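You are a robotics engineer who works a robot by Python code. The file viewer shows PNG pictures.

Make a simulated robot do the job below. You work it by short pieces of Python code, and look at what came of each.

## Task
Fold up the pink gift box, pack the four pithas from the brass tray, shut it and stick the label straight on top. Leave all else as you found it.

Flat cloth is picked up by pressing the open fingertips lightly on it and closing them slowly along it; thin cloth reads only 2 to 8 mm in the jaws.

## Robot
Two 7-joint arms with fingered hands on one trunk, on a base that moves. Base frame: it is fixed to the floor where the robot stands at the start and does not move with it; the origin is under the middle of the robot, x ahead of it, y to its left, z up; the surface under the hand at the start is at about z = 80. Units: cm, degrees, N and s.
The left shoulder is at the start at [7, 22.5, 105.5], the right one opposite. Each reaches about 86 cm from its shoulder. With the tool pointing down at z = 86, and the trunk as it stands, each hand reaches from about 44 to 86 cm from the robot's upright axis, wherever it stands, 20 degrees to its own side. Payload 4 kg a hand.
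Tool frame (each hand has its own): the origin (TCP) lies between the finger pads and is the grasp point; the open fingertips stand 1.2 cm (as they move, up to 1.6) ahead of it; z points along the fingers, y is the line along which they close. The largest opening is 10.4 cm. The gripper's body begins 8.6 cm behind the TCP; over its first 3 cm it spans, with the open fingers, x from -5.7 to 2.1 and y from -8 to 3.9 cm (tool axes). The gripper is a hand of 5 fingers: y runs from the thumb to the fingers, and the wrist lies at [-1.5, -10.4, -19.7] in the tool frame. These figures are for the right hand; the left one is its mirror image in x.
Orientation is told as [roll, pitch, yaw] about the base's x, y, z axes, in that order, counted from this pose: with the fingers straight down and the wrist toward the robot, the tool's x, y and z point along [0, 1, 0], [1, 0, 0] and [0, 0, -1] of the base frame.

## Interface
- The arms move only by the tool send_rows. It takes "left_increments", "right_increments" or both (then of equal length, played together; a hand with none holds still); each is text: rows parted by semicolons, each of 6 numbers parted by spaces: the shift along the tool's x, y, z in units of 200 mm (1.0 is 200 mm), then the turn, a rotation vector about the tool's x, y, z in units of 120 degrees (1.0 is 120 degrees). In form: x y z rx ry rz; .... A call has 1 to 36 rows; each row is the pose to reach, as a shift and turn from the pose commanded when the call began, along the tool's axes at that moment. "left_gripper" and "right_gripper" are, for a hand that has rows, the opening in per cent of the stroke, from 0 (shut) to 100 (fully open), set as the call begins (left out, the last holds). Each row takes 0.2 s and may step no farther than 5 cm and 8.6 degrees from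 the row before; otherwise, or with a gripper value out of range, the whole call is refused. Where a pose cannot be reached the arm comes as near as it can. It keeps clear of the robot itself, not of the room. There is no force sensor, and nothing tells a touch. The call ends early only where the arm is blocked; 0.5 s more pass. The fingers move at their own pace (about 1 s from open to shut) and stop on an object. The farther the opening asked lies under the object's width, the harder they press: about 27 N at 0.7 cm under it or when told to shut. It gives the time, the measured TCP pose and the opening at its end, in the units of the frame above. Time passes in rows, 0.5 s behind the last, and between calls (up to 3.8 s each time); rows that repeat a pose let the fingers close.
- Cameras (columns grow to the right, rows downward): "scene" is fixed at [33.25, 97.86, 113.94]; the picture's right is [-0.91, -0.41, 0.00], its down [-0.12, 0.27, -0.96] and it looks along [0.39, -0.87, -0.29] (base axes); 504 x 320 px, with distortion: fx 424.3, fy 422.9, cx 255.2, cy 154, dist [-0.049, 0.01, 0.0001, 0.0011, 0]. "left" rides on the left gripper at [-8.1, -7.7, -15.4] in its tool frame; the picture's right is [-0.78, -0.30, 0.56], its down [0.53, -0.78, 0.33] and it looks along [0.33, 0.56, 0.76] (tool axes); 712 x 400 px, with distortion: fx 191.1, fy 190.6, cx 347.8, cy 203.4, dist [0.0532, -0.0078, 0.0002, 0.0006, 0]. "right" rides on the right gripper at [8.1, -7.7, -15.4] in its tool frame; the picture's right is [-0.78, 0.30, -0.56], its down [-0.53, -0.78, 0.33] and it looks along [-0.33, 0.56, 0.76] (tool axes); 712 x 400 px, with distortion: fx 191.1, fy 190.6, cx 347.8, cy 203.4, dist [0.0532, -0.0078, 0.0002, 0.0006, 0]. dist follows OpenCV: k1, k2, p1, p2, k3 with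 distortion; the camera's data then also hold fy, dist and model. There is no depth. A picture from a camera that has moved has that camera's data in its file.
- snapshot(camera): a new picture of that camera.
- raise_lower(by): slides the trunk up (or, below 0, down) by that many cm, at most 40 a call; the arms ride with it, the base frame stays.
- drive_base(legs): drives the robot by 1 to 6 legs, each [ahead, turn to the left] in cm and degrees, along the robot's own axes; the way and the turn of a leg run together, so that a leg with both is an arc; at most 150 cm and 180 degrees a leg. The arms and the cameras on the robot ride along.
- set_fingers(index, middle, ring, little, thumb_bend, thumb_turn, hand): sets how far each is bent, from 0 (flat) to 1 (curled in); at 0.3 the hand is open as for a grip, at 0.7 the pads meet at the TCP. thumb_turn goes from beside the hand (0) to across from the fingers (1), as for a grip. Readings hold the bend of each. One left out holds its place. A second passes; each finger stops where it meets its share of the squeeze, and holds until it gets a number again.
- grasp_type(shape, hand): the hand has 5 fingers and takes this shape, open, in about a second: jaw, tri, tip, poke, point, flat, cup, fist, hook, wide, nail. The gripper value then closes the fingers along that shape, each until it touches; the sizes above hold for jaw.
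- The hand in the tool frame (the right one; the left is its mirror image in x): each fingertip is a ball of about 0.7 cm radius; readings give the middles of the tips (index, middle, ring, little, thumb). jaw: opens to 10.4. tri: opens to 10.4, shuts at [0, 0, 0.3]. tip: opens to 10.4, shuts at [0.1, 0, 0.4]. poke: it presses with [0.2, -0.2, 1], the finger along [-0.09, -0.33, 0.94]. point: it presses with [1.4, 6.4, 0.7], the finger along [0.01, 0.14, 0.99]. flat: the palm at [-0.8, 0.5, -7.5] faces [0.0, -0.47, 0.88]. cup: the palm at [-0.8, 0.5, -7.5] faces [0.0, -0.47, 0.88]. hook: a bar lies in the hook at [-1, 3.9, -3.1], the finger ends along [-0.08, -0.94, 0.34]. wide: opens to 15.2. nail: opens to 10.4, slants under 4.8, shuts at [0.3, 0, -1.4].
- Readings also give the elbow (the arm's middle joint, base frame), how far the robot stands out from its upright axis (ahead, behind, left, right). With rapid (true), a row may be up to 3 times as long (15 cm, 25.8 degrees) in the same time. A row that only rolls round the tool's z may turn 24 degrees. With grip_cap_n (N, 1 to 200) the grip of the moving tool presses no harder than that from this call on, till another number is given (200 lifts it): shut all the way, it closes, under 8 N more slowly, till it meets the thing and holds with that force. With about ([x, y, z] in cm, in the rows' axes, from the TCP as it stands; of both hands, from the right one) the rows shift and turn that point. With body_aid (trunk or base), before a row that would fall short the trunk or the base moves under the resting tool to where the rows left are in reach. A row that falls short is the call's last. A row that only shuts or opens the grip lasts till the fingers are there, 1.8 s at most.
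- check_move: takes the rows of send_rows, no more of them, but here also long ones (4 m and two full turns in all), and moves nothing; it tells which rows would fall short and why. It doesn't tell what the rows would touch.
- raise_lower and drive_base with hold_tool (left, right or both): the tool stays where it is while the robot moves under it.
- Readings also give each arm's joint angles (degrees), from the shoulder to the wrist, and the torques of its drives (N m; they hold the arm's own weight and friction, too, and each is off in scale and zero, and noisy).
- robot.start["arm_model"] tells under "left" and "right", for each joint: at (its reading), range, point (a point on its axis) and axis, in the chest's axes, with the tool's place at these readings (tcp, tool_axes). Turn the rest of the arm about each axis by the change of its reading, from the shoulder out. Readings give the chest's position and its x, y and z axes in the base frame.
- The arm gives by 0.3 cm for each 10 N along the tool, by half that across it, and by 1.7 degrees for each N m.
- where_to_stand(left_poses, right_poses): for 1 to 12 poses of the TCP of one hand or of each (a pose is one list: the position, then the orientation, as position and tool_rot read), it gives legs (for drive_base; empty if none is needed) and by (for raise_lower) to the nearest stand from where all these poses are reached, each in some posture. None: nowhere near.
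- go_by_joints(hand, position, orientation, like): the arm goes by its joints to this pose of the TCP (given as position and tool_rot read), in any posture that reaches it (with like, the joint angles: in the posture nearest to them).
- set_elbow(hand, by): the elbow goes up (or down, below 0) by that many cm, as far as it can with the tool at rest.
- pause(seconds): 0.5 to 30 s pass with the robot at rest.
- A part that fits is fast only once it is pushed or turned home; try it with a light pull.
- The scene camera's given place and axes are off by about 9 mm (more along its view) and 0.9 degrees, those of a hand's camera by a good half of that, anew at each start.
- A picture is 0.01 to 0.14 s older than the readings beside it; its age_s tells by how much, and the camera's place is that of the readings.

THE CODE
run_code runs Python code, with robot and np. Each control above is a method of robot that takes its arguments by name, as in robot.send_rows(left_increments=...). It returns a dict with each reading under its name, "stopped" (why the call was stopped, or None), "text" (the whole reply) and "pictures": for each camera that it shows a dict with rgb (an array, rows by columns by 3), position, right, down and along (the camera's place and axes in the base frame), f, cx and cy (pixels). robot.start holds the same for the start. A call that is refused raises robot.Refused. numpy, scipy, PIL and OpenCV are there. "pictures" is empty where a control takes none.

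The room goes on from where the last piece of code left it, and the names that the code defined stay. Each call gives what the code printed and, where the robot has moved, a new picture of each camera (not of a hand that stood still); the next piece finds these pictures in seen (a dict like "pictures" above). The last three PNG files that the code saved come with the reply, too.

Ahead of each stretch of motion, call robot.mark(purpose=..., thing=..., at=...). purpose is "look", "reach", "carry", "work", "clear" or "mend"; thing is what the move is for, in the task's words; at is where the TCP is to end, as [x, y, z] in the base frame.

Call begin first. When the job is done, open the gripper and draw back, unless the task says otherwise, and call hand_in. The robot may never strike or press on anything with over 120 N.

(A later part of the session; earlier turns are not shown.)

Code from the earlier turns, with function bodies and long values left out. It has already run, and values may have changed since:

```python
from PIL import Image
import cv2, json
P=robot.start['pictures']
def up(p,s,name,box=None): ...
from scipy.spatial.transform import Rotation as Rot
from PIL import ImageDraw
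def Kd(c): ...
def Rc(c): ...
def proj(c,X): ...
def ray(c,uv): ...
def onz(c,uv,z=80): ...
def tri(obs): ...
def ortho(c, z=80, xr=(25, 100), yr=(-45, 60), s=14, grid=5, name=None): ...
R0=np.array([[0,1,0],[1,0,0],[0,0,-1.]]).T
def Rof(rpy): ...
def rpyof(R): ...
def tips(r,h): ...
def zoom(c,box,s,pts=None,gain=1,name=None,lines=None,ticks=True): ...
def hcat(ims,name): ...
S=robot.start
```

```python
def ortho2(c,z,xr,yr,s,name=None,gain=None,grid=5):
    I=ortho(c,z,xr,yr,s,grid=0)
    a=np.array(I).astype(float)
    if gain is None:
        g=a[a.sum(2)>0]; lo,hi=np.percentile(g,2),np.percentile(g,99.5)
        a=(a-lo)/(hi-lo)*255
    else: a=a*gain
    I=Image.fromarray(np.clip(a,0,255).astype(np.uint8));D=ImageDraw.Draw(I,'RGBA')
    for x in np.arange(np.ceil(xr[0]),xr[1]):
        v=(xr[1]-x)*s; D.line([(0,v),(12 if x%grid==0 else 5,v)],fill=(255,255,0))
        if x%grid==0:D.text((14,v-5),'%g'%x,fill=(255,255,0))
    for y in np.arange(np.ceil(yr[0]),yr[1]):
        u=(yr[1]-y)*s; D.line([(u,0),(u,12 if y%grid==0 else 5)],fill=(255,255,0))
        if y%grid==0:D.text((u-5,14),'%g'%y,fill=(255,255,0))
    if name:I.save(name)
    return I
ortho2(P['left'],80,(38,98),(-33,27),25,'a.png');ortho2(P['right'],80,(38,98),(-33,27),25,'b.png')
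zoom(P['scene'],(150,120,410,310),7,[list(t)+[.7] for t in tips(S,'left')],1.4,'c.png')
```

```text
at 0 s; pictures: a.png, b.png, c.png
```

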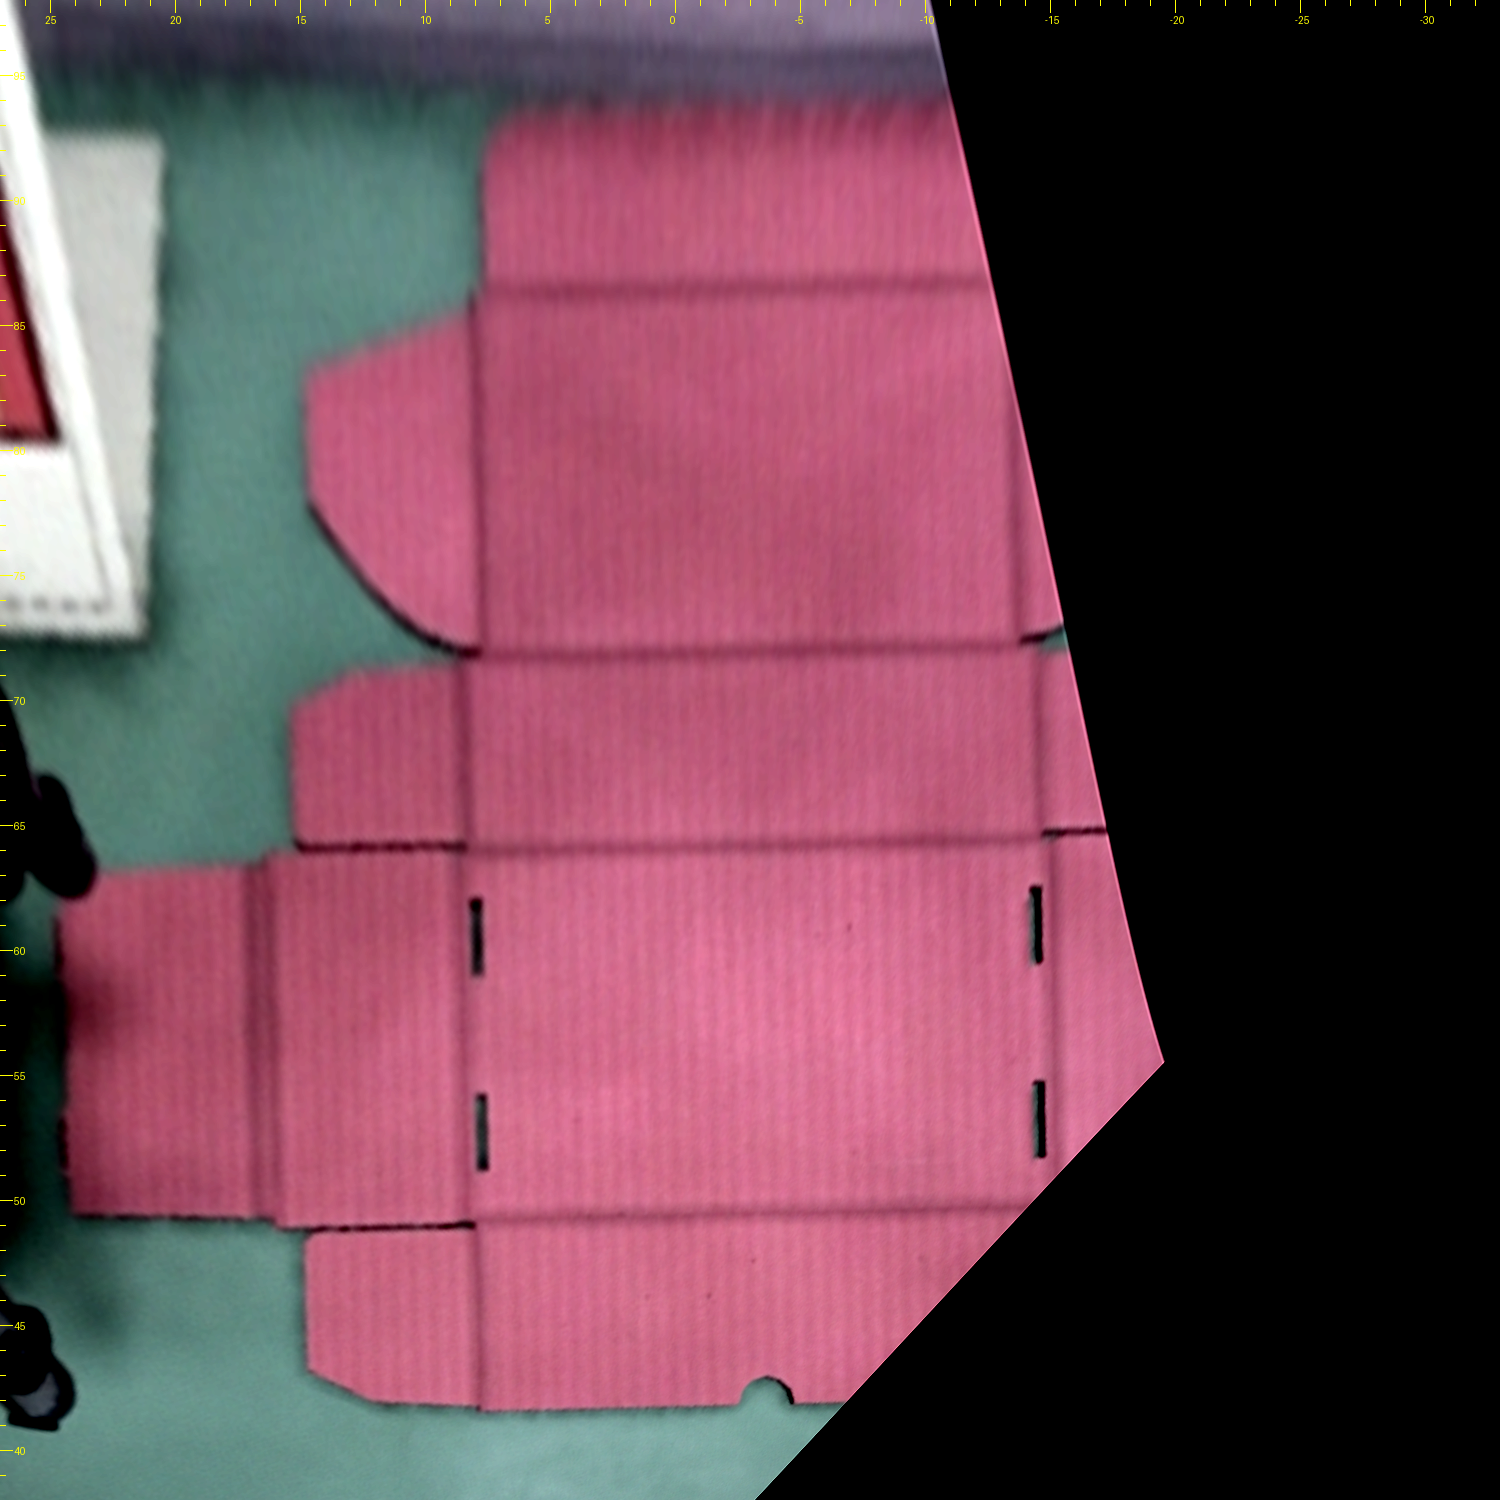

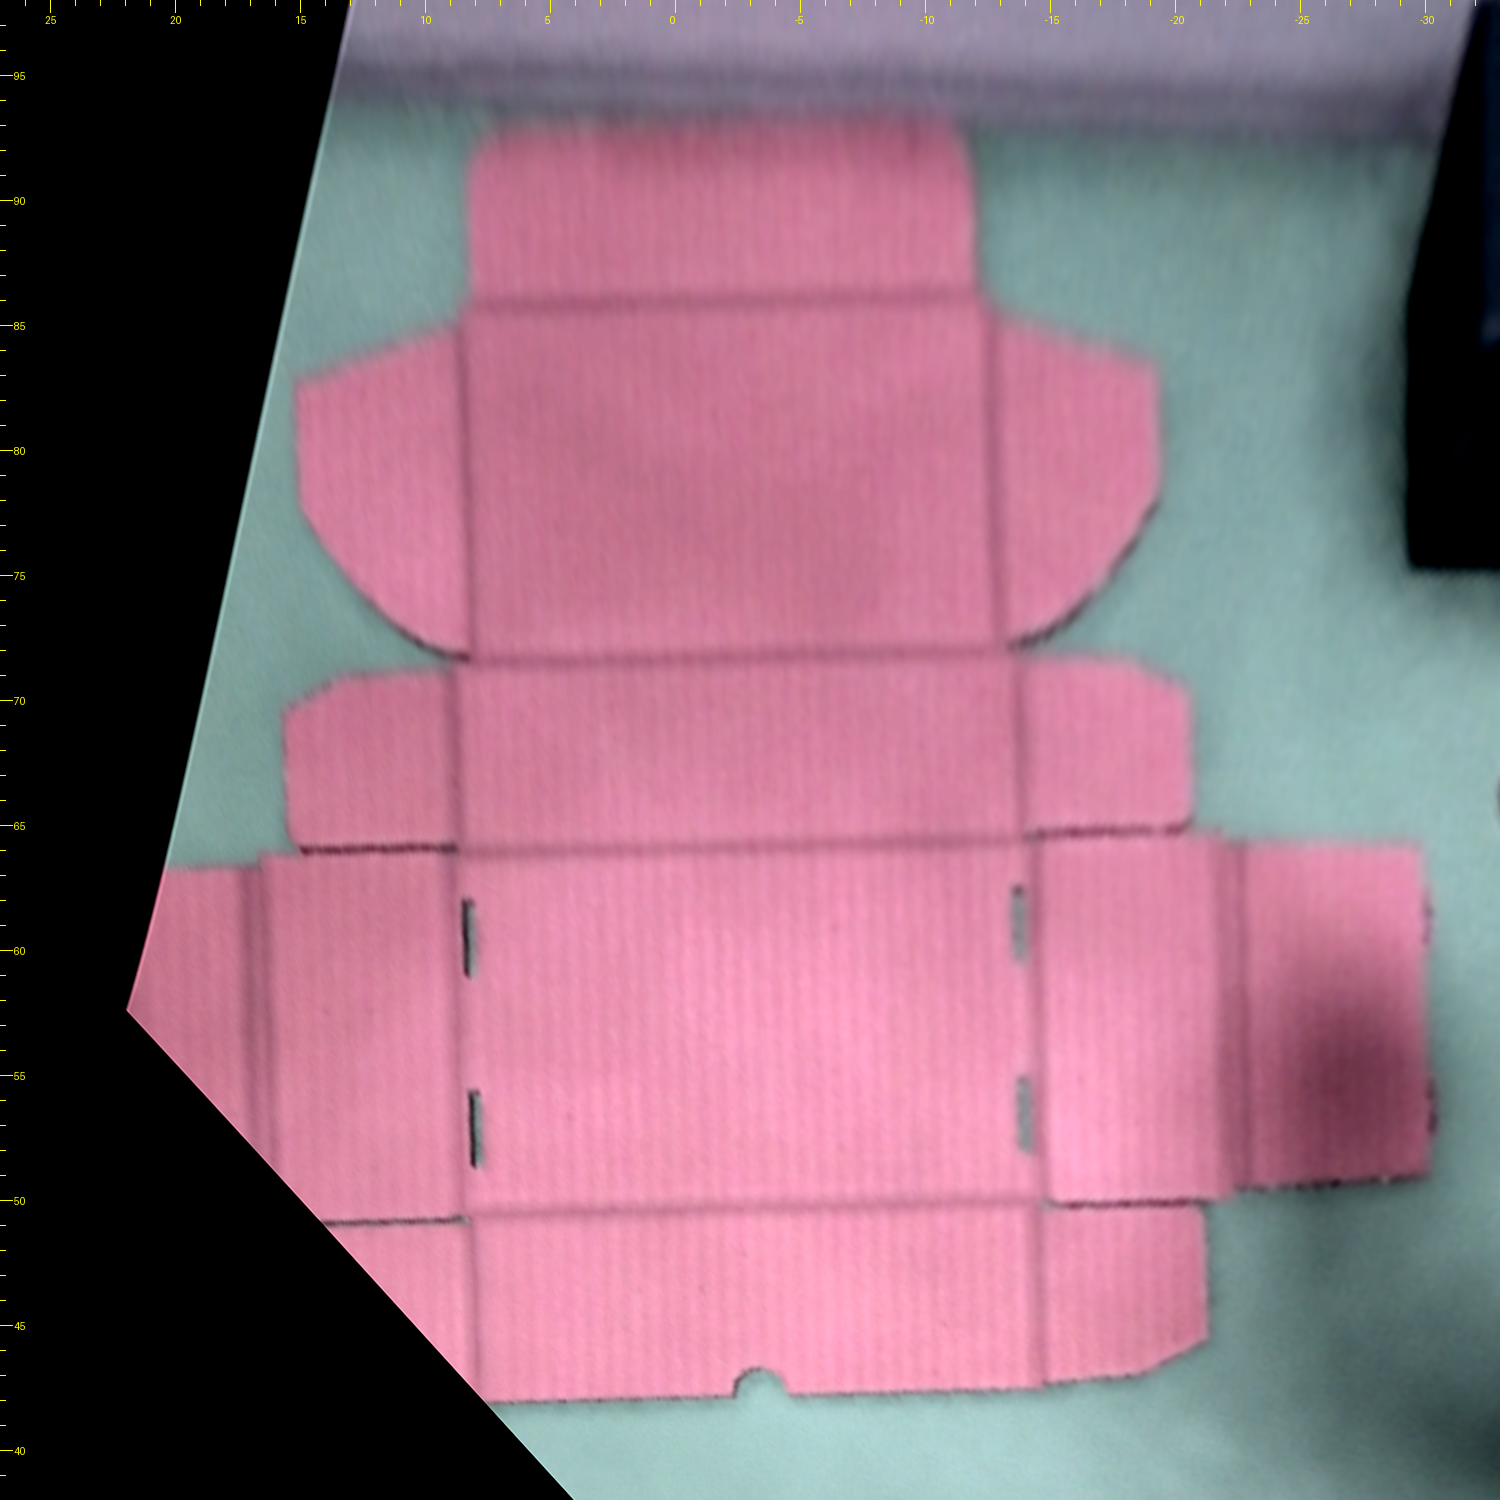

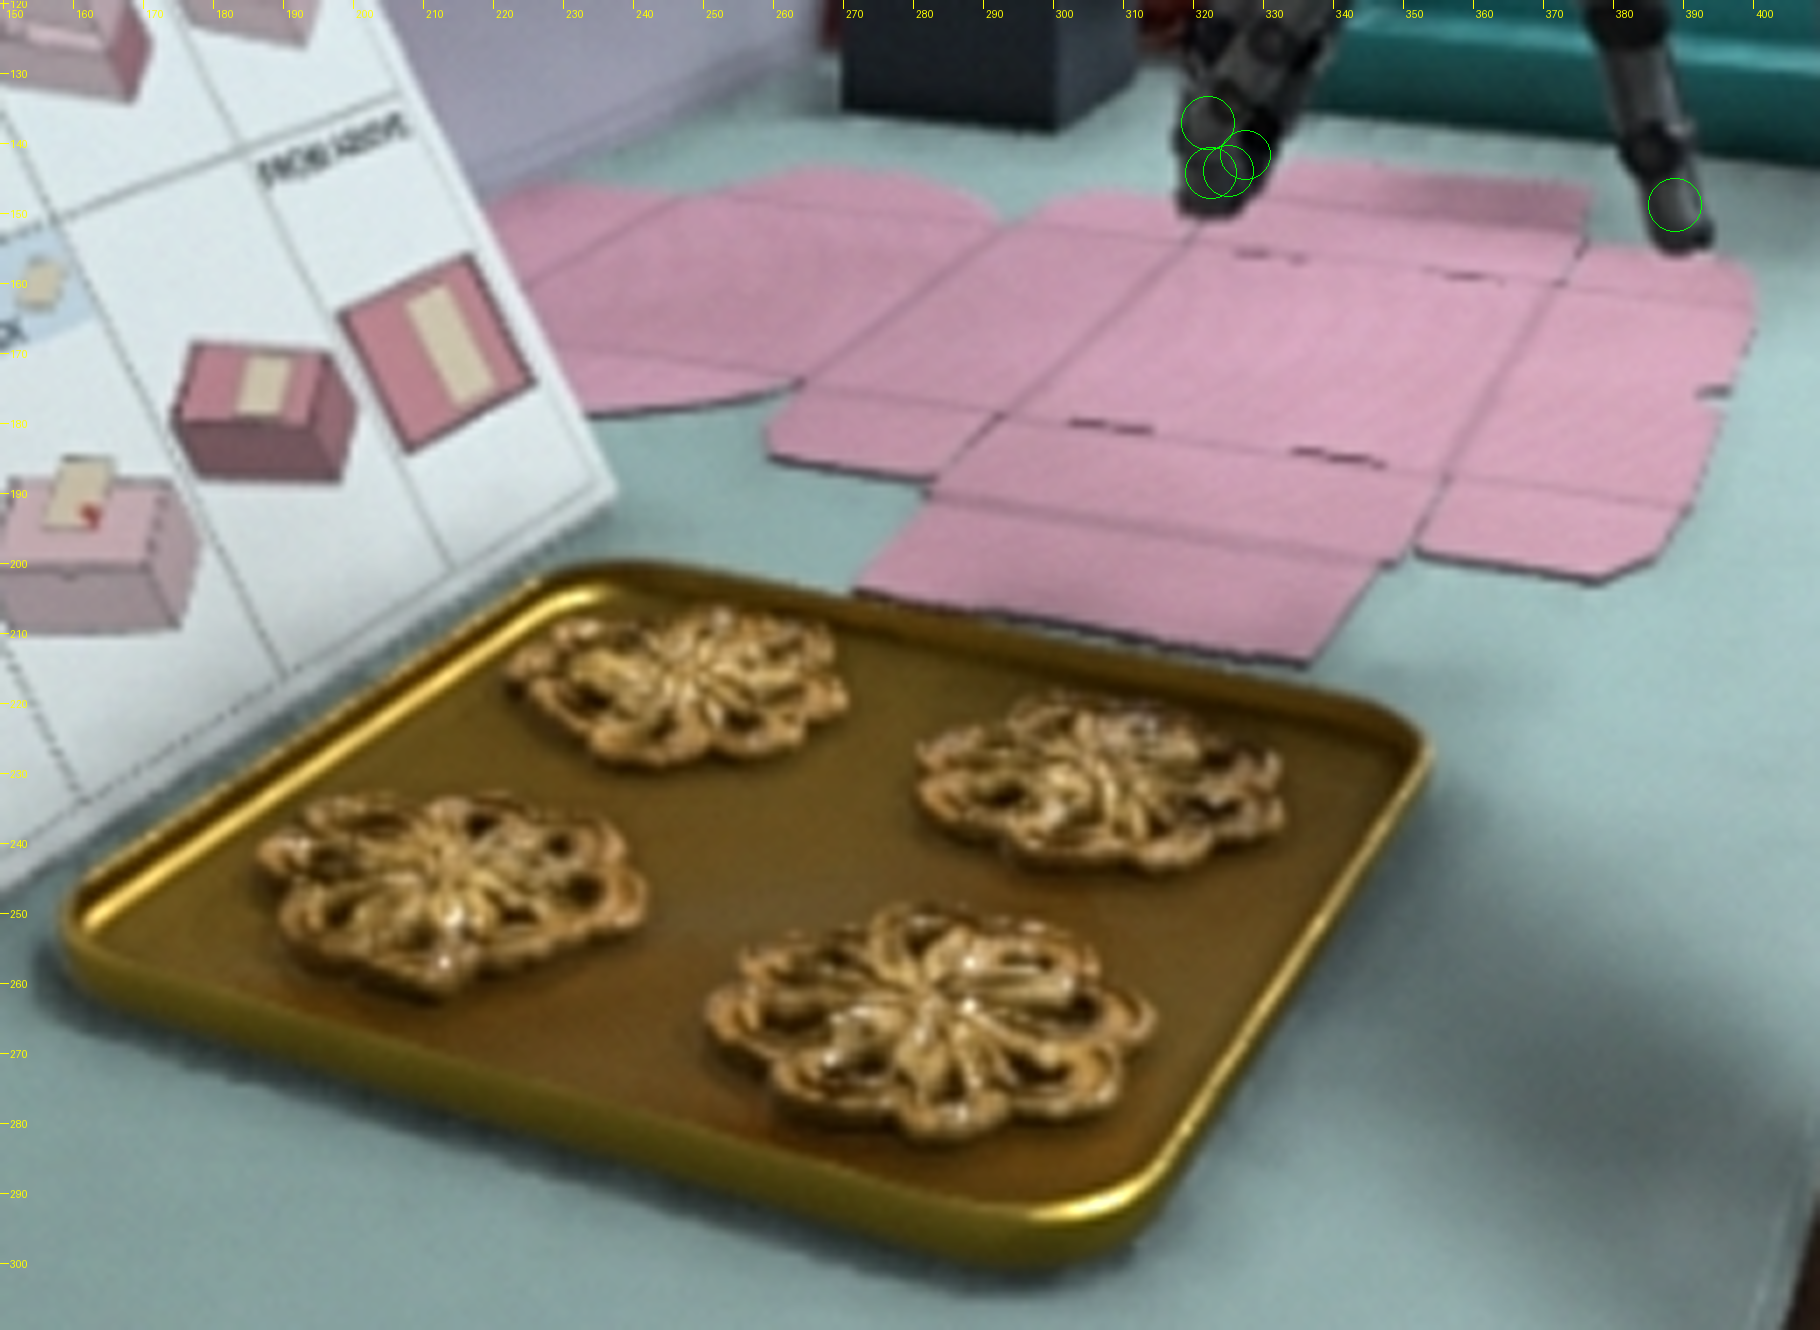

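```python
from scipy.optimize import least_squares
def o2px(c,p): return proj(c,[98-p[1]/25,27-p[0]/25,80])
obsL={'slotF+':(482,1132),'slotB+':(477,937),'slotF-':(1039,1119),'slotB-':(1036,925),'notch0':(767,1377),'notchc+':(741,1405),'notchc-':(793,1403),'fw+':(482,1410),'fe1+':(308,1369),'fe2+':(372,1400),'lid0+':(481,657),'lid0-':(1021,645),'lid1+':(474,295),'d1+':(306,375),'d2+':(310,503),'iwF+':(72,1215),'owF+':(276,1226),'owB+':(267,856),'be1+':(291,710),'be2+':(350,672)}
obsR={'slotF+':(476,1129),'slotB+':(468,938),'slotF-':(1025,1114),'slotB-':(1019,924),'notch0':(760,1367),'notchc+':(734,1397),'notchc-':(789,1394),'fw-':(1044,1387),'fe1-':(1209,1338),'fe2-':(1140,1375),'lid0+':(472,663),'lid0-':(1003,652),'lid1+':(462,307),'lid1-':(990,296),'d1+':(295,383),'d2+':(301,505),'d1-':(1157,368),'d2-':(1160,500),'iwF-':(1431,1176),'iwB-':(1421,845),'owF-':(1232,1198),'owB-':(1222,830),'owB+':(260,855),'be1+':(283,711),'be2+':(342,678),'be1-':(1190,690),'be2-':(1130,659)}
obsS={'slotB+':(1111,427),'slotF+':(1339,457),'slotB-':(1271,256),'slotF-':(1464,277),'notch0':(1697,392),'fw+':(1692,510),'fw-':(1756,306),'fe1+':(1600,578),'fe2+':(1658,556),'iwF+':(1308,660),'iwB+':(853,590),'owF+':(1395,565),'owB+':(922,492),'be1+':(768,455),'be2+':(764,425),'lid0+':(805,381),'lid0-':(1000,222)}
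OB=[('left',P['left'],k,o2px(P['left'],v)) for k,v in obsL.items()]+[('right',P['right'],k,o2px(P['right'],v)) for k,v in obsR.items()]+[('scene',P['scene'],k,np.array([149.5+v[0]/7,119.5+v[1]/7])) for k,v in obsS.items()]
tl,tr=tips(S,'left'),tips(S,'right')
FIX=[('left',P['left'],tl[4],(371.8,308.5),1.2),('left',P['left'],tl[0],(336,194),1.2),('left',P['left'],tl[1],(325,202.3),1.2),('right',P['right'],tr[4],(319.5,303.8),1.2),('right',P['right'],tr[0],(354.3,192),1.2),('right',P['right'],tr[1],(365.5,200),1.2),('scene',P['scene'],tl[4],(389.3,151.8),.7),('scene',P['scene'],tl[0],(323.5,146.7),1)]
names=sorted({k[:-1] for _,_,k,_ in OB})
def corr(c,e):
    d=dict(c);R=Rc(c)
    U,_,Vt=np.linalg.svd(R);R=U@Vt
    d['position']=np.array(c['position'])+R.T@e[:3]
    R2=Rot.from_rotvec(np.radians(e[3:])).as_matrix()@R
    d['right'],d['down'],d['along']=R2
    return d
cams=['left','right','scene']
def unpack(x):
    E={k:x[6*i:6*i+6] for i,k in enumerate(cams)};bx=x[18:22];pt={n:x[22+2*i:24+2*i] for i,n in enumerate(names)};return E,bx,pt
def W(bx,u,v):
    a=np.radians(bx[3]);return np.array([bx[0]+u*np.cos(a)-v*np.sin(a),bx[1]+u*np.sin(a)+v*np.cos(a),bx[2]])
def res(x):
    E,bx,pt=unpack(x);r=[]
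    for cam,c,k,uv in OB:
        u,v=pt[k[:-1]];v*={'+':1,'-':-1,'0':0}[k[-1]]
        r+=list((proj(corr(c,E[cam]),W(bx,u,v))-uv)/.5)
    for cam,c,X,uv,s in FIX: r+=list((proj(corr(c,E[cam]),X)-uv)/s)
    for k in cams:
        r+=list(E[k][:3]/(np.array([.5,.5,.9]) if k=='scene' else .3))+list(E[k][3:]/(.55 if k=='scene' else .32))
    r+=[(pt['slotF'][0]+pt['slotB'][0])*100,pt['notch'][1],(pt['owF'][0]+pt['owB'][0])*10,(pt['owF'][1]-pt['owB'][1])*10]
    return np.array(r)
x0=np.r_[np.zeros(18),57,-3,80.2,1.5,np.tile([0,10.],len(names))]
sol=least_squares(res,x0,loss='soft_l1');E,bx,pt=unpack(sol.x)
np.set_printoptions(precision=2,suppress=True,linewidth=160)
print(E,bx,np.sqrt(np.mean(sol.fun**2)));print(pt)
cov=np.linalg.inv(sol.jac.T@sol.jac);print(np.sqrt(np.diag(cov))[:22])
for (cam,c,k,uv),r in zip(OB,sol.fun[:2*len(OB)].reshape(-1,2)):
    if np.abs(r).max()>1.6:print(cam,k,r*.5)
print(sol.fun[2*len(OB):2*len(OB)+16])
def C(pics,k): return corr(pics[k],E[k])
zoom(P['scene'],(0,0,504,320),3,None,1.4,'a.png')
zoom(P['right'],(356,0,712,260),4,None,1.2,'b.png')
```

```text
{'left': array([ 0.04, -0.17,  0.35,  0.3 , -0.16,  0.05]), 'right': array([ 0.12, -0.22, -0.3 ,  0.4 , -0.15,  0.28]), 'scene': array([ 1.2 ,  0.36,  0.95, -0.75,  0.68,  0.21])} [56.76 -3.1  80.18  1.59] 0.7676391827450714
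{'be1': array([12.97, 18.06]), 'be2': array([14.23, 15.68]), 'd1': array([25.87, 17.13]), 'd2': array([20.94, 17.06]), 'fe1': array([-12.92,  18.05]), 'fe2': array([-14.22,  15.52]), 'fw': array([-14.71,  11.28]), 'iwB': array([ 6.57, 27.14]), 'iwF': array([-6.61, 27.17]), 'lid0': array([14.74, 10.59]), 'lid1': array([28.79, 10.48]), 'notch': array([-13.67,   0.  ]), 'notchc': array([-14.74,   1.03]), 'owB': array([ 7.3 , 19.17]), 'owF': array([-7.28, 19.16]), 'slotB': array([ 3.79, 10.99]), 'slotF': array([-3.79, 10.96])}
[0.11 0.09 0.13 0.16 0.21 0.17 0.12 0.11 0.15 0.2  0.2  0.14 0.39 0.32 0.64 0.19 0.24 0.16 0.16 0.08 0.2  0.17]
right notch0 [-0.92  0.33]
right notchc- [-1.49 -0.27]
right fe2- [2.02 0.13]
[-1.04  0.66  0.57 -0.52  0.29 -0.53  1.25 -1.25 -0.44 -0.04 -0.52  0.32  0.25  1.34  3.84 -1.29]
at 0 s; pictures: a.png, b.png
```

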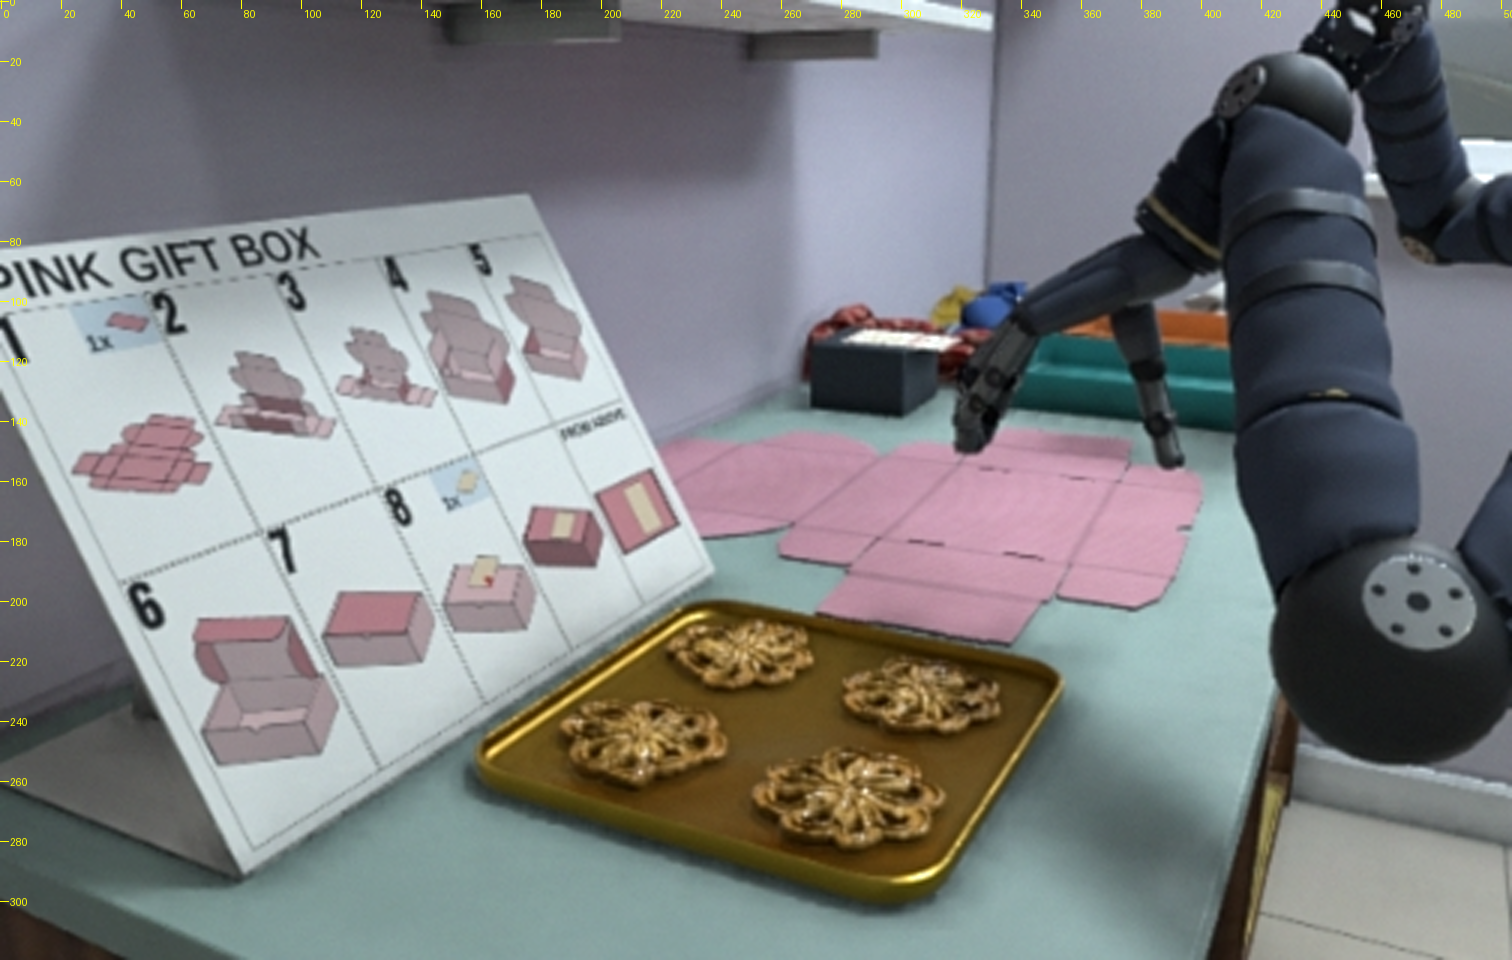

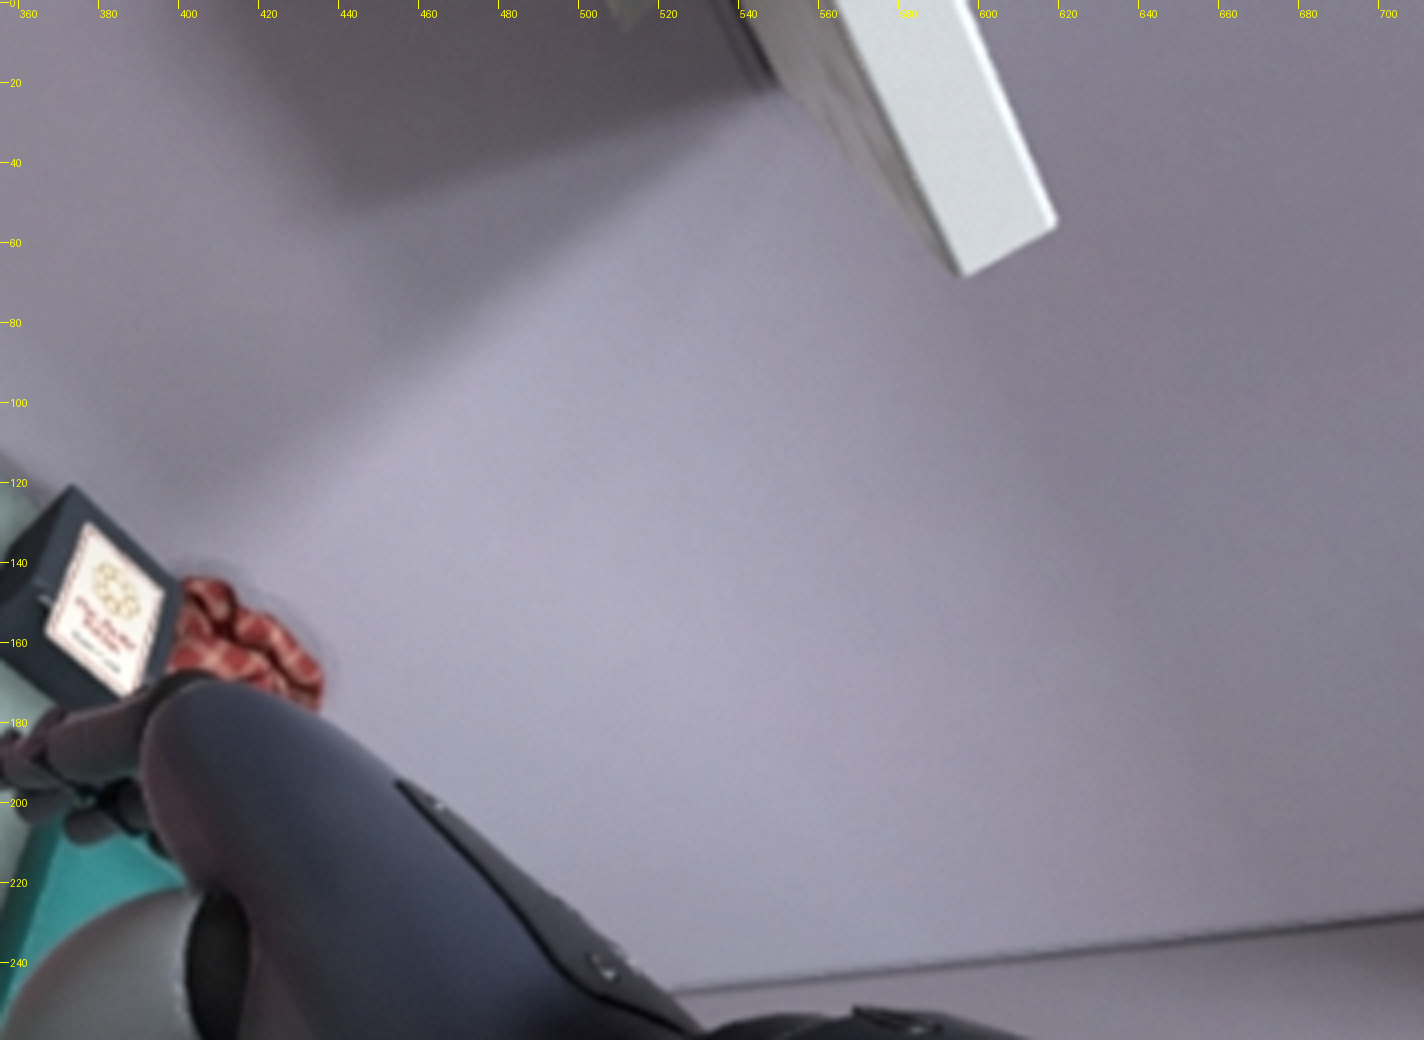

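```python
cl,cr,cs=C(P,'left'),C(P,'right'),C(P,'scene')
print('shelf corner',tri([(cr,(596,69)),(cs,(330,10))]))
d=ray(cr,(620,56));print([cr['position']+d*t for t in (35,40,45)])
print('label',tri([(cr,(377.5,130)),(cs,(280,113))]),tri([(cr,(366.5,157.5)),(cs,(314,116.5))]),tri([(cr,(396.8,147.7)),(cs,(287,109.3))]))
print('block',onz(cr,(348.5,157.8),80),onz(cs,(300.5,138.3),80),onz(cs,(269.7,135),80),tri([(cr,(373.3,120.3)),(cs,(269.7,115))]))
print('card',tri([(cl,(210,-1)),(cs,(176,64.5))]),onz(cs,(237.5,190),80.3),onz(cs,(80,292),80))
print('table edge',onz(cr,(0,249),80),onz(cr,(420,400),80),onz(cs,(402,318),80))
ortho2(cs,81.2,(40,78),(20,60),30,'a.png')
AM=robot.start['arm_model']
def fk(h,q,chest=(0,0,105.4)):
    m=AM[h];R=np.eye(3);t=np.zeros(3);pts=[]
    for i in range(7):
        a=np.array(m['axis'][i]);p=np.array(m['point'][i]);pts.append(R@p+t)
        Ri=Rot.from_rotvec(a/np.linalg.norm(a)*np.radians(q[i]-m['at'][i])).as_matrix()
        t=R@(p-Ri@p)+t;R=R@Ri
    return R@np.array(m['tcp'])+t+chest,R@np.array(m['tool_axes']).T,np.array(pts)+chest
def ik(h,p,R,q0,chest=(0,0,105.4),w=.003):
    rg=np.array(AM[h]['range']);q0=np.clip(q0,rg[:,0]+1e-3,rg[:,1]-1e-3)
    def f(q):
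        a,B,_=fk(h,q,chest);return np.r_[a-p,np.degrees(Rot.from_matrix(B@R.T).as_rotvec())*.3,(q-q0)*w]
    s=least_squares(f,q0,bounds=(rg[:,0],rg[:,1]),max_nfev=60)
    return s.x,np.linalg.norm(s.fun[:6])
print(fk('left',S['left_joint angles']))
```

```text
shelf corner (array([ 70.18, -40.43, 120.08]), [array([-2.4,  1.3]), array([ 0.1, -0.6])])
[array([ 64.59, -36.83, 121.16]), array([ 68.76, -39.54, 121.74]), array([ 72.92, -42.25, 122.32])]
label (array([ 83.15, -31.58,  87.49]), [array([-0.4,  0.6]), array([-0.3, -0.5])]) (array([ 71.52, -31.5 ,  87.29]), [array([-0.4,  0.6]), array([-0.3, -0.4])]) (array([ 83.68, -39.57,  87.31]), [array([-0.2,  0.3]), array([-0.1, -0.2])])
block [ 75.6  -29.67  80.  ] [ 75.11 -29.77  80.  ] [ 85.87 -29.73  80.  ] (array([ 85.96, -29.51,  87.  ]), [array([-0.5,  0.7]), array([-0.3, -0.6])])
card (array([ 86.52,  20.42, 106.11]), [array([-3. , -3.4]), array([0.1, 1.9])]) [71.99 20.64 80.3 ] [74.07 62.59 80.  ]
table edge [33.  -0.4 80. ] [ 30.86 -66.23  80.  ] [34.56 50.   80.  ]
(array([47.51, 18.92, 92.11]), array([[ 0.,  1.,  0.],
       [ 1., -0.,  0.],
       [ 0.,  0., -1.]]), array([[  6.98,  15.5 , 105.41],
       [  6.98,  22.5 , 105.41],
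       [ 13.23,  28.67, 100.82],
       [ 29.34,  42.22,  91.1 ],
       [ 33.13,  35.53,  97.67],
       [ 37.06,  20.41, 111.83],
       [ 40.37,  20.41, 107.44]]))
at 0 s; pictures: a.png
```

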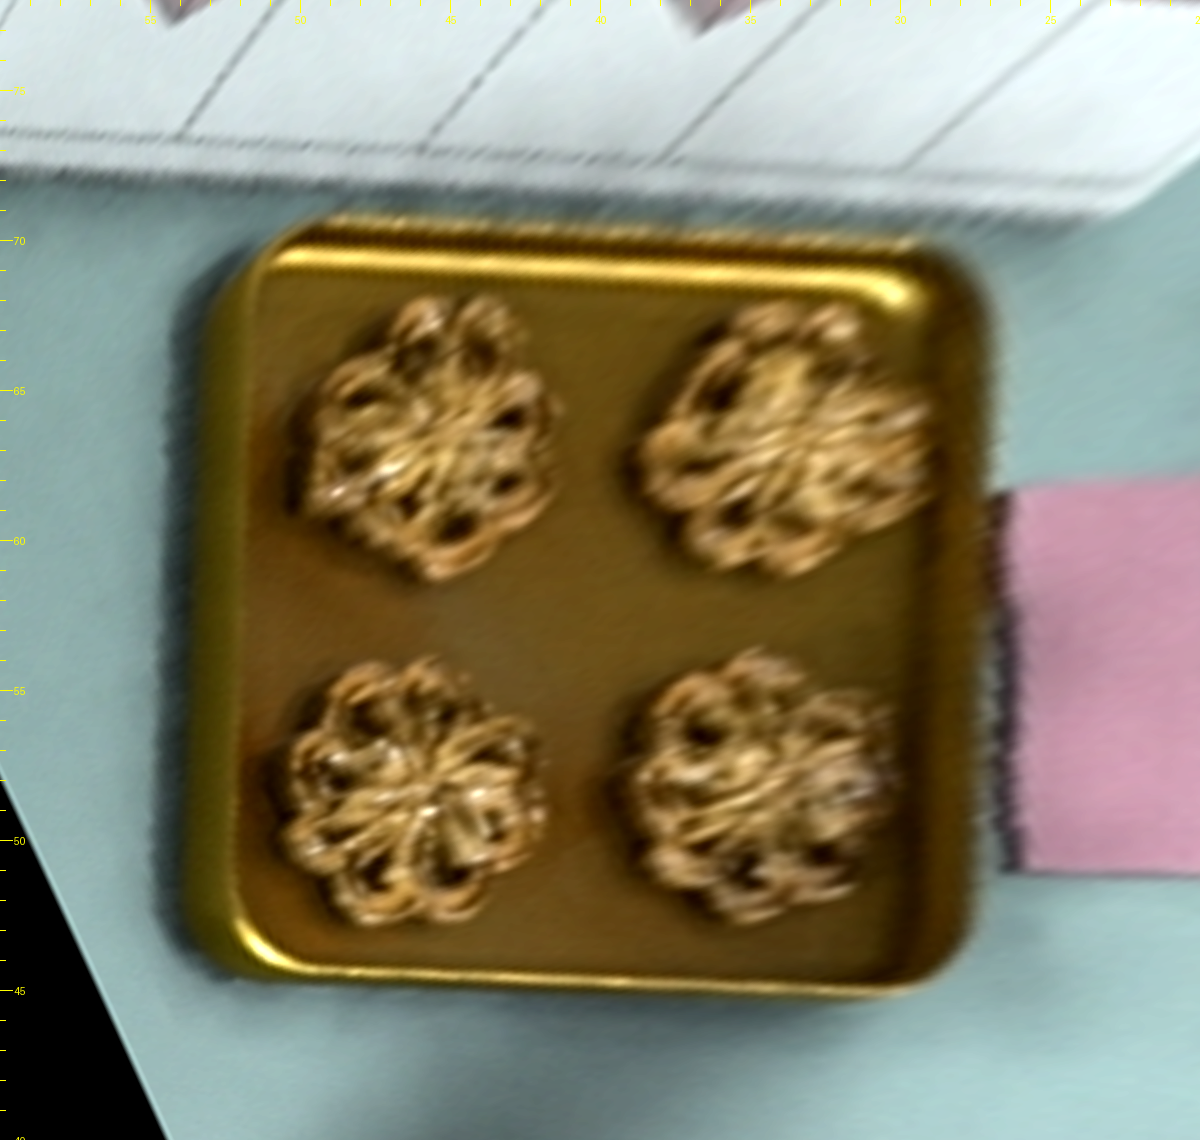

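```python
def Rty(yaw,tilt,side=0):
    # yaw of tool y; tilt>0: fingers point along the yaw direction (thumb side lower); side: roll about the yaw direction
    return Rot.from_euler('z',yaw,degrees=True).as_matrix()@Rot.from_euler('x',side,degrees=True).as_matrix()@Rot.from_euler('y',-tilt,degrees=True).as_matrix()@R0
K=[('right','front',(45,-7,81),Rty(0,15)),('right','front top',(56,-7,87),Rty(0,15)),('left','hold',(58,2,81),Rty(-70,10)),('right','hold',(57,-8,81),Rty(70,10)),('right','lid',(82,-17,81),Rty(0,-10)),('right','lid top',(56,-17,99),Rty(0,0)),('left','side',(57,21,81),Rty(-90,15)),('right','side',(57,-27,81),Rty(90,15)),('left','side in',(57,7,86),Rty(-90,0)),('left','pitha',(52,46,81),Rty(0,0)),('right','label',(73,-35.5,87.3),Rty(0,60))]
for dz in (0,10,18,26):
    print('trunk +',dz)
    for h,n,p,R in K:
        q,e=ik(h,np.array(p,float),R,np.array(AM[h]['at']),(0,0,105.4+dz))
        rg=np.array(AM[h]['range']);m=np.minimum(q-rg[:,0],rg[:,1]-q)
        print('  %-5s %-9s err %.2f margin %.0f'%(h,n,e,m.min()),np.round(q),np.round(fk(h,q,(0,0,105.4+dz))[2][3]))
```

```text
trunk + 0
  right front     err 0.00 margin 8 [  54.   32.  -74.  136.   10. -105.   79.] [ 31. -38.  89.]
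  right front top err 0.00 margin 20 [ 64.  29. -65. 117.  23. -95.  68.] [ 34. -37.  93.]
  left  hold      err 0.00 margin 38 [ 48.  17. -35.  88.  66. -77. -29.] [32. 31. 85.]
  right hold      err 0.00 margin 44 [ 50.  32. -42.  92.  79. -71. -30.] [ 30. -39.  88.]
  right lid       err 2.73 margin 5 [ 84.  -0. -58.   7.  53. -55.   8.] [ 40. -21. 103.]
  right lid top   err 0.00 margin 10 [  78.   37.  -50.  108.   56. -105.   52.] [ 34. -41. 101.]
  left  side      err 0.01 margin 12 [  45.   26.  -11.   73.   83. -103.  -68.] [30. 36. 86.]
  right side      err 0.01 margin 15 [  49.   37.  -21.   66.   95. -100.  -75.] [ 29. -42.  89.]
  left  side in   err 0.01 margin 15 [  58.   16.  -31.   80.   73. -100.  -46.] [35. 30. 90.]
  left  pitha     err 0.00 margin 34 [ 14.  54.   8. 103.  53. -81.   6.] [14. 49. 87.]
  right label     err 0.01 margin 52 [ 24.  29.  -6.  87.  12. -13.  18.] [ 21. -38.  80.]
trunk + 10
  right front     err 0.01 margin 17 [ 41.  34. -79. 127.  -5. -92.  81.] [ 26. -39.  94.]
  right front top err 0.00 margin 30 [ 53.  30. -69. 113.  11. -85.  71.] [ 31. -37.  98.]
  left  hold      err 0.01 margin 40 [ 40.  17. -37.  82.  64. -67. -39.] [29. 31. 92.]
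  right hold      err 0.01 margin 53 [ 42.  30. -45.  86.  77. -61. -40.] [ 28. -38.  95.]
  right lid       err 3.68 margin 5 [ 76.  -0. -62.   7.  55. -44.  10.] [ 39. -21. 108.]
  right lid top   err 0.00 margin 19 [ 66.  41. -53. 112.  47. -96.  54.] [ 31. -43. 106.]
  left  side      err 0.01 margin 19 [ 39.  24. -13.  65.  80. -96. -81.] [28. 36. 93.]
  right side      err 0.01 margin 22 [ 44.  34. -24.  58.  93. -93. -87.] [ 28. -40.  97.]
  left  side in   err 0.01 margin 24 [ 49.  17. -34.  77.  70. -91. -54.] [32. 31. 96.]
  left  pitha     err 0.01 margin 46 [  6.  56.  -2.  98.  52. -62.   9.] [11. 50. 97.]
  right label     err 0.01 margin 48 [21. 25. -8. 74. 26.  4.  0.] [ 20. -36.  88.]
trunk + 18
  right front     err 0.01 margin 28 [ 34.  33. -82. 116. -14. -81.  85.] [ 23. -39. 100.]
  right front top err 0.00 margin 38 [ 45.  29. -72. 106.   2. -76.  74.] [ 28. -37. 103.]
  left  hold      err 0.01 margin 37 [ 36.  14. -38.  72.  65. -60. -49.] [27. 30. 98.]
  right hold      err 0.01 margin 50 [ 37.  27. -46.  76.  77. -55. -50.] [ 26. -36. 100.]
  right lid       err 5.31 margin 5 [ 68.  -1. -48.   7.  39. -35.  11.] [ 38. -21. 112.]
  right lid top   err 0.00 margin 28 [ 56.  42. -56. 112.  39. -87.  56.] [ 29. -43. 110.]
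  left  side      err 0.01 margin 25 [ 38.  21. -15.  52.  78. -90. -93.] [ 28.  34. 100.]
  right side      err 0.01 margin 26 [  43.   29.  -26.   43.   90.  -89. -100.] [ 28. -38. 103.]
  left  side in   err 0.01 margin 32 [ 44.  16. -36.  70.  68. -83. -62.] [ 31.  30. 102.]
  left  pitha     err 0.01 margin 55 [ 12.  64. -27.  89.  53. -41.  17.] [ 12.  52. 109.]
  right label     err 0.01 margin 50 [ 24.  27. -21.  58.  38.  21.  -4.] [ 21. -37.  97.]
trunk + 26
  right front     err 0.01 margin 42 [ 29.  30. -84. 102. -21. -72.  92.] [ 22. -37. 106.]
  right front top err 0.01 margin 49 [ 39.  27. -75.  95.  -7. -66.  79.] [ 26. -36. 108.]
  left  hold      err 0.01 margin 32 [ 33.   9. -35.  56.  67. -54. -64.] [ 26.  26. 105.]
  right hold      err 0.01 margin 43 [ 34.  20. -43.  61.  79. -51. -65.] [ 26. -33. 106.]
  right lid       err 7.82 margin 5 [ 62.  -0. -59.   7.  44. -25.  17.] [ 36. -21. 117.]
  right lid top   err 0.00 margin 36 [ 48.  42. -60. 108.  31. -78.  57.] [ 27. -43. 115.]
  left  side      err 0.03 margin 25 [  44.   16.  -14.   27.   74.  -84. -111.] [ 30.  31. 110.]
  right side      err 0.43 margin 6 [  53.   20.  -36.    8.   95.  -84. -123.] [ 33. -33. 114.]
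  left  side in   err 0.01 margin 36 [ 41.  13. -37.  59.  67. -76. -72.] [ 30.  28. 108.]
  left  pitha     err 0.01 margin 67 [ 14.  56. -34.  77.  51. -32.  13.] [ 13.  49. 113.]
  right label     err 0.68 margin 0 [ 45.  29. -86.  34. -88. -50. 172.] [ 28. -37. 110.]
at 0 s; pictures: none, as the robot has not moved
```

```python
from scipy.spatial.transform import Slerp
CMD={h:(np.array(S[h+'_position'],float),Rof(S[h+'_tool_rot'])) for h in ('left','right')}
LAST=S; LOG=[]; BOX=np.array([bx[0],bx[1],80.0,bx[3]])
def Bp(u,v,z=0,B=None):
    B=BOX if B is None else B
    a=np.radians(B[3]);return np.array([B[0]+u*np.cos(a)-v*np.sin(a),B[1]+u*np.sin(a)+v*np.cos(a),B[2]+z])
def toB(p,B=None):
    B=BOX if B is None else B
    a=np.radians(B[3]);d=np.asarray(p)-B[:3];return np.stack([d[...,0]*np.cos(a)+d[...,1]*np.sin(a),-d[...,0]*np.sin(a)+d[...,1]*np.cos(a),d[...,2]],-1)
def RB(yaw,tilt,side=0): return Rty(yaw+BOX[3],tilt,side)
def ang(A,B): return np.degrees(Rot.from_matrix(A.T@B).magnitude())
def path(h,wps,n=None,v=3.5,w=7,ease=True,smooth=0,start=None):
    """wps: list of (pos,R); returns rows (poses) at 0.2 s"""
    W_=[start or CMD[h]]+[(np.array(p,float),R) for p,R in wps]
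    cost=np.array([max(np.linalg.norm(W_[i+1][0]-W_[i][0])/v,ang(W_[i][1],W_[i+1][1])/w,1e-4) for i in range(len(W_)-1)])
    s=np.r_[0,np.cumsum(cost)]
    if n is None: n=int(np.ceil(s[-1]+(1.5 if ease else 0)))
    if ease and n>3:
        wt=np.ones(n);wt[0]=.5;wt[-1]=.35;wt[-2]=.75
    else: wt=np.ones(n)
    t=np.cumsum(wt)/wt.sum()*s[-1]
    sl=Slerp(s,Rot.from_matrix([x[1] for x in W_]));Pp=np.array([x[0] for x in W_])
    f=lambda t:np.array([np.interp(t,s,Pp[:,k]) for k in range(3)])
    out=[]
    for ti in t:
        ti=min(ti,s[-1]);hw=min(smooth,ti,s[-1]-ti)
        p=np.mean([f(ti+d) for d in np.linspace(-hw,hw,9)],0)
        out.append((p,sl(ti).as_matrix()))
    return out
def rows(h,poses):
    p0,Rr=CMD[h];o=[]
    for p,R in poses:
        d=Rr.T@(p-p0)/20;r=np.degrees(Rot.from_matrix(Rr.T@R).as_rotvec())/120
        o.append(' '.join('%.5f'%x for x in np.r_[d,r]))
    return '; '.join(o)
def rep(r,hs=('left','right'),full=False):
    if r.get('stopped'):print('STOPPED',r['stopped'])
    print('t',r['time_s'],'chest',r['chest position'])
    for h in hs:
        p=np.array(r[h+'_position']);R=Rof(r[h+'_tool_rot'])
        print(h,'pos',p,'err',p-CMD[h][0],'rot err',np.degrees(Rot.from_matrix(R@CMD[h][1].T).as_rotvec()),'open',r[h+'_opening'],r[h+'_shape'],'elbow',r[h+'_elbow'])
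        print('   q',r[h+'_joint angles'],'tq',r[h+'_joint torques'])
        print('   bend',r[h+'_bend'],'tips',r[h+'_fingertips'])
        print('   tips in box',np.round(toB(tips(r,h)),2).tolist())
def pad(L,Rr):
    n=max(len(L or []),len(Rr or []))
    return [x+[x[-1]]*(n-len(x)) if x else x for x in (L,Rr)]
def go(L=None,R=None,lg=None,rg=None,quiet=False,**kw):
    global LAST
    L,R=pad(L,R)
    if L: kw['left_increments']=rows('left',L)
    if R: kw['right_increments']=rows('right',R)
    if lg is not None: kw['left_gripper']=lg
    if rg is not None: kw['right_gripper']=rg
    r=robot.send_rows(**kw)
    if L: CMD['left']=L[-1]
    if R: CMD['right']=R[-1]
    LAST=r;LOG.append(r)
    if r.get('stopped'): print(r['text'])
    if not quiet: rep(r,[h for h,x in (('left',L),('right',R)) if x])
    return r
def chk(L=None,R=None):
    L,R=pad(L,R);kw={}
    if L: kw['left_increments']=rows('left',L)
    if R: kw['right_increments']=rows('right',R)
    r=robot.check_move(**kw);t=r['text'];print(len(L or R),'rows:',t[:t.find('time_s')] if 'time_s' in t else t);return r
def sync(h,r=None):
    r=r or LAST;CMD[h]=(np.array(r[h+'_position'],float),Rof(r[h+'_tool_rot']))
def at(p,R,off): return (np.array(p,float)-R@np.array(off,float),R)
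def mark(purpose,thing,p): robot.mark(purpose=purpose,thing=thing,at=[round(float(x),1) for x in p])
Rr=RB(0,18);Rl=RB(-80,8)
hovR=at(Bp(-16.3,-4.5,3.2),Rr,(0,-2.95,.4)); hovL=(Bp(0,5,4),Rl)
mark('reach','pink gift box',hovR[0])
r=robot.raise_lower(by=10,hold_tool='both');LAST=r;rep(r)
r=robot.grasp_type(shape='nail',hand='right');LAST=r;rep(r,['right'])
pR=path('right',[hovR]);pL=path('left',[hovL]);print(len(pR),len(pL))
chk(pL,pR);
```

```text
t 2.1 chest [0.04, 0.05, 115.53]
left pos [47.52 18.91 92.07] err [ 0.03 -0.02 -0.08] rot err [0. 0. 0.] open 10.36 jaw elbow [23.65, 44.09, 96.93]
   q [38.2, 43.0, -37.2, 130.7, 34.4, -100.2, 52.4] tq [11.33, 3.43, 5.71, 3.41, -0.5, 0.39, 0.22]
   bend [0.3, 0.3, 0.3, 0.3, 0.3, 0.97] tips [[-0.6, 5.86, 0.32], [1.16, 5.87, 0.34], [2.77, 5.94, -0.01], [4.27, 5.69, -1.81], [-0.05, -5.98, 0.23]]
   tips in box [[-2.78, 21.49, 11.75], [-2.73, 23.25, 11.73], [-2.61, 24.86, 12.08], [-2.82, 26.37, 13.87], [-14.6, 22.37, 11.84]]
right pos [ 43.14 -25.95 101.2 ] err [ 0.    0.03 -0.04] rot err [0. 0. 0.] open 10.36 jaw elbow [19.2, -52.66, 108.68]
   q [54.3, 67.4, -36.7, 137.9, 62.5, -94.6, 57.4] tq [9.39, 6.22, 6.02, -0.82, -0.46, 0.57, -0.17]
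   bend [0.3, 0.3, 0.3, 0.3, 0.3, 0.97] tips [[0.65, 5.88, 0.34], [-1.13, 5.86, 0.37], [-2.82, 5.88, -0.04], [-4.3, 5.64, -1.91], [-0.01, -5.91, 0.2]]
   tips in box [[-8.35, -21.98, 20.86], [-8.42, -23.76, 20.83], [-8.45, -25.45, 21.24], [-8.73, -26.92, 23.11], [-20.15, -22.31, 21.0]]
t 3.0 chest [0.04, 0.05, 115.53]
right pos [ 43.15 -25.98 101.26] err [0.01 0.   0.02] rot err [ 0.   0.  -0.1] open 10.34 nail elbow [19.19, -52.34, 108.87]
   q [54.4, 67.4, -36.7, 137.9, 62.6, -94.7, 57.4] tq [9.27, 5.19, 5.74, -1.05, -0.53, 0.68, -0.2]
   bend [0.31, 0.92, 0.94, 0.93, 0.3, 0.97] tips [[0.18, 5.88, 0.3], [-0.96, -0.29, -4.43], [-2.39, -0.72, -5.29], [-3.62, -0.93, -5.7], [-0.01, -5.91, 0.2]]
   tips in box [[-8.35, -22.49, 20.96], [-14.56, -23.45, 25.69], [-15.03, -24.87, 26.55], [-15.27, -26.09, 26.96], [-20.14, -22.33, 21.06]]
9 13
13 rows: every row is in reach
left fingertips at the last pose, as now bent (base frame): [[57.2, -3.9, 84.5], [58.9, -3.6, 84.4], [60.6, -3.3, 84.9], [61.9, -2.5, 86.7], [55.5, 7.6, 83.0]]
right fingertips at the last pose, as now bent (base frame): [[48.9, -7.7, 86.0], [41.6, -8.9, 88.8], [41.1, -10.4, 89.3], [40.8, -11.7, 89.7], [37.8, -8.1, 82.5]]
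at 3 s; pictures: scene
```

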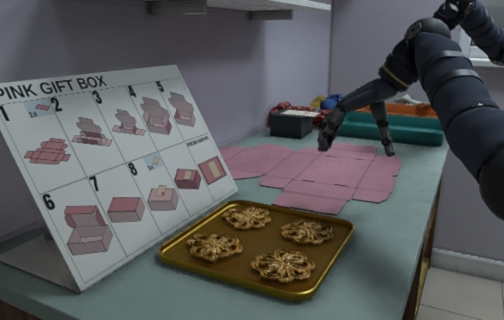

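```python
Rl=RB(-80,2);hovL=(Bp(0,5.5,3.2),Rl)
pL=path('left',[hovL],n=14);pR=path('right',[hovR],n=14)
r=go(pL,pR,lg=20,rg=42)
def tp(r,hs=('left','right')): return [list(t)+[.7] for h in hs for t in tips(r,h)]
pp=r['pictures'];print(pp.keys())
zoom(C(pp,'right'),(230,120,470,340),6,tp(r),1.4,'a.png')
zoom(C(pp,'left'),(230,120,712,400),3,tp(r),1.4,'b.png')
zoom(C(pp,'scene'),(280,90,440,220),9,tp(r),1.6,'c.png')
```

```text
t 6.3 chest [0.05, 0.07, 115.49]
left pos [56.77  2.51 83.29] err [0.16 0.11 0.09] rot err [-0.06  0.29  0.  ] open 2.07 jaw elbow [32.4, 32.76, 96.82]
   q [51.5, 21.3, -50.9, 80.7, 73.5, -71.2, -37.4] tq [16.06, -0.17, 5.9, 5.11, 0.32, 0.68, 0.24]
   bend [0.62, 0.62, 0.62, 0.62, 0.62, 1.0] tips [[-0.59, 1.69, 0.37], [1.12, 1.7, 0.35], [2.69, 1.85, -0.01], [4.3, 1.97, -1.16], [0.05, -1.79, 0.35]]
   tips in box [[-0.12, 3.83, 2.98], [1.57, 4.11, 2.99], [3.14, 4.25, 3.35], [4.74, 4.45, 4.5], [-0.09, 7.36, 2.88]]
right pos [43.41 -7.82 84.43] err [ 0.14  0.15 -0.06] rot err [-0.19 -0.11 -0.05] open 4.32 nail elbow [24.05, -39.72, 92.88]
   q [36.3, 35.1, -73.7, 134.2, -8.8, -94.8, 74.6] tq [8.95, 2.57, 4.7, 3.9, -0.76, 0.56, -0.1]
   bend [0.62, 0.93, 0.95, 0.96, 0.41, 1.0] tips [[0.1, 2.9, -1.4], [-0.96, -0.37, -4.75], [-2.5, -0.74, -5.49], [-3.6, -0.79, -6.22], [0.08, -2.9, -1.46]]
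   tips in box [[-11.15, -4.25, 6.66], [-15.3, -5.3, 8.83], [-15.89, -6.83, 9.43], [-16.16, -7.93, 10.11], [-16.68, -4.27, 4.92]]
dict_keys([])
Traceback (most recent call last):
  File "code9", line 7, in <module>
    zoom(C(pp,'right'),(230,120,470,340),6,tp(r),1.4,'a.png')
         ~^^^^^^^^^^^^
  File "code5", line 41, in C
    def C(pics,k): return corr(pics[k],E[k])
                               ~~~~^^^
KeyError: 'right'
at 6 s; pictures: scene, right, left
```

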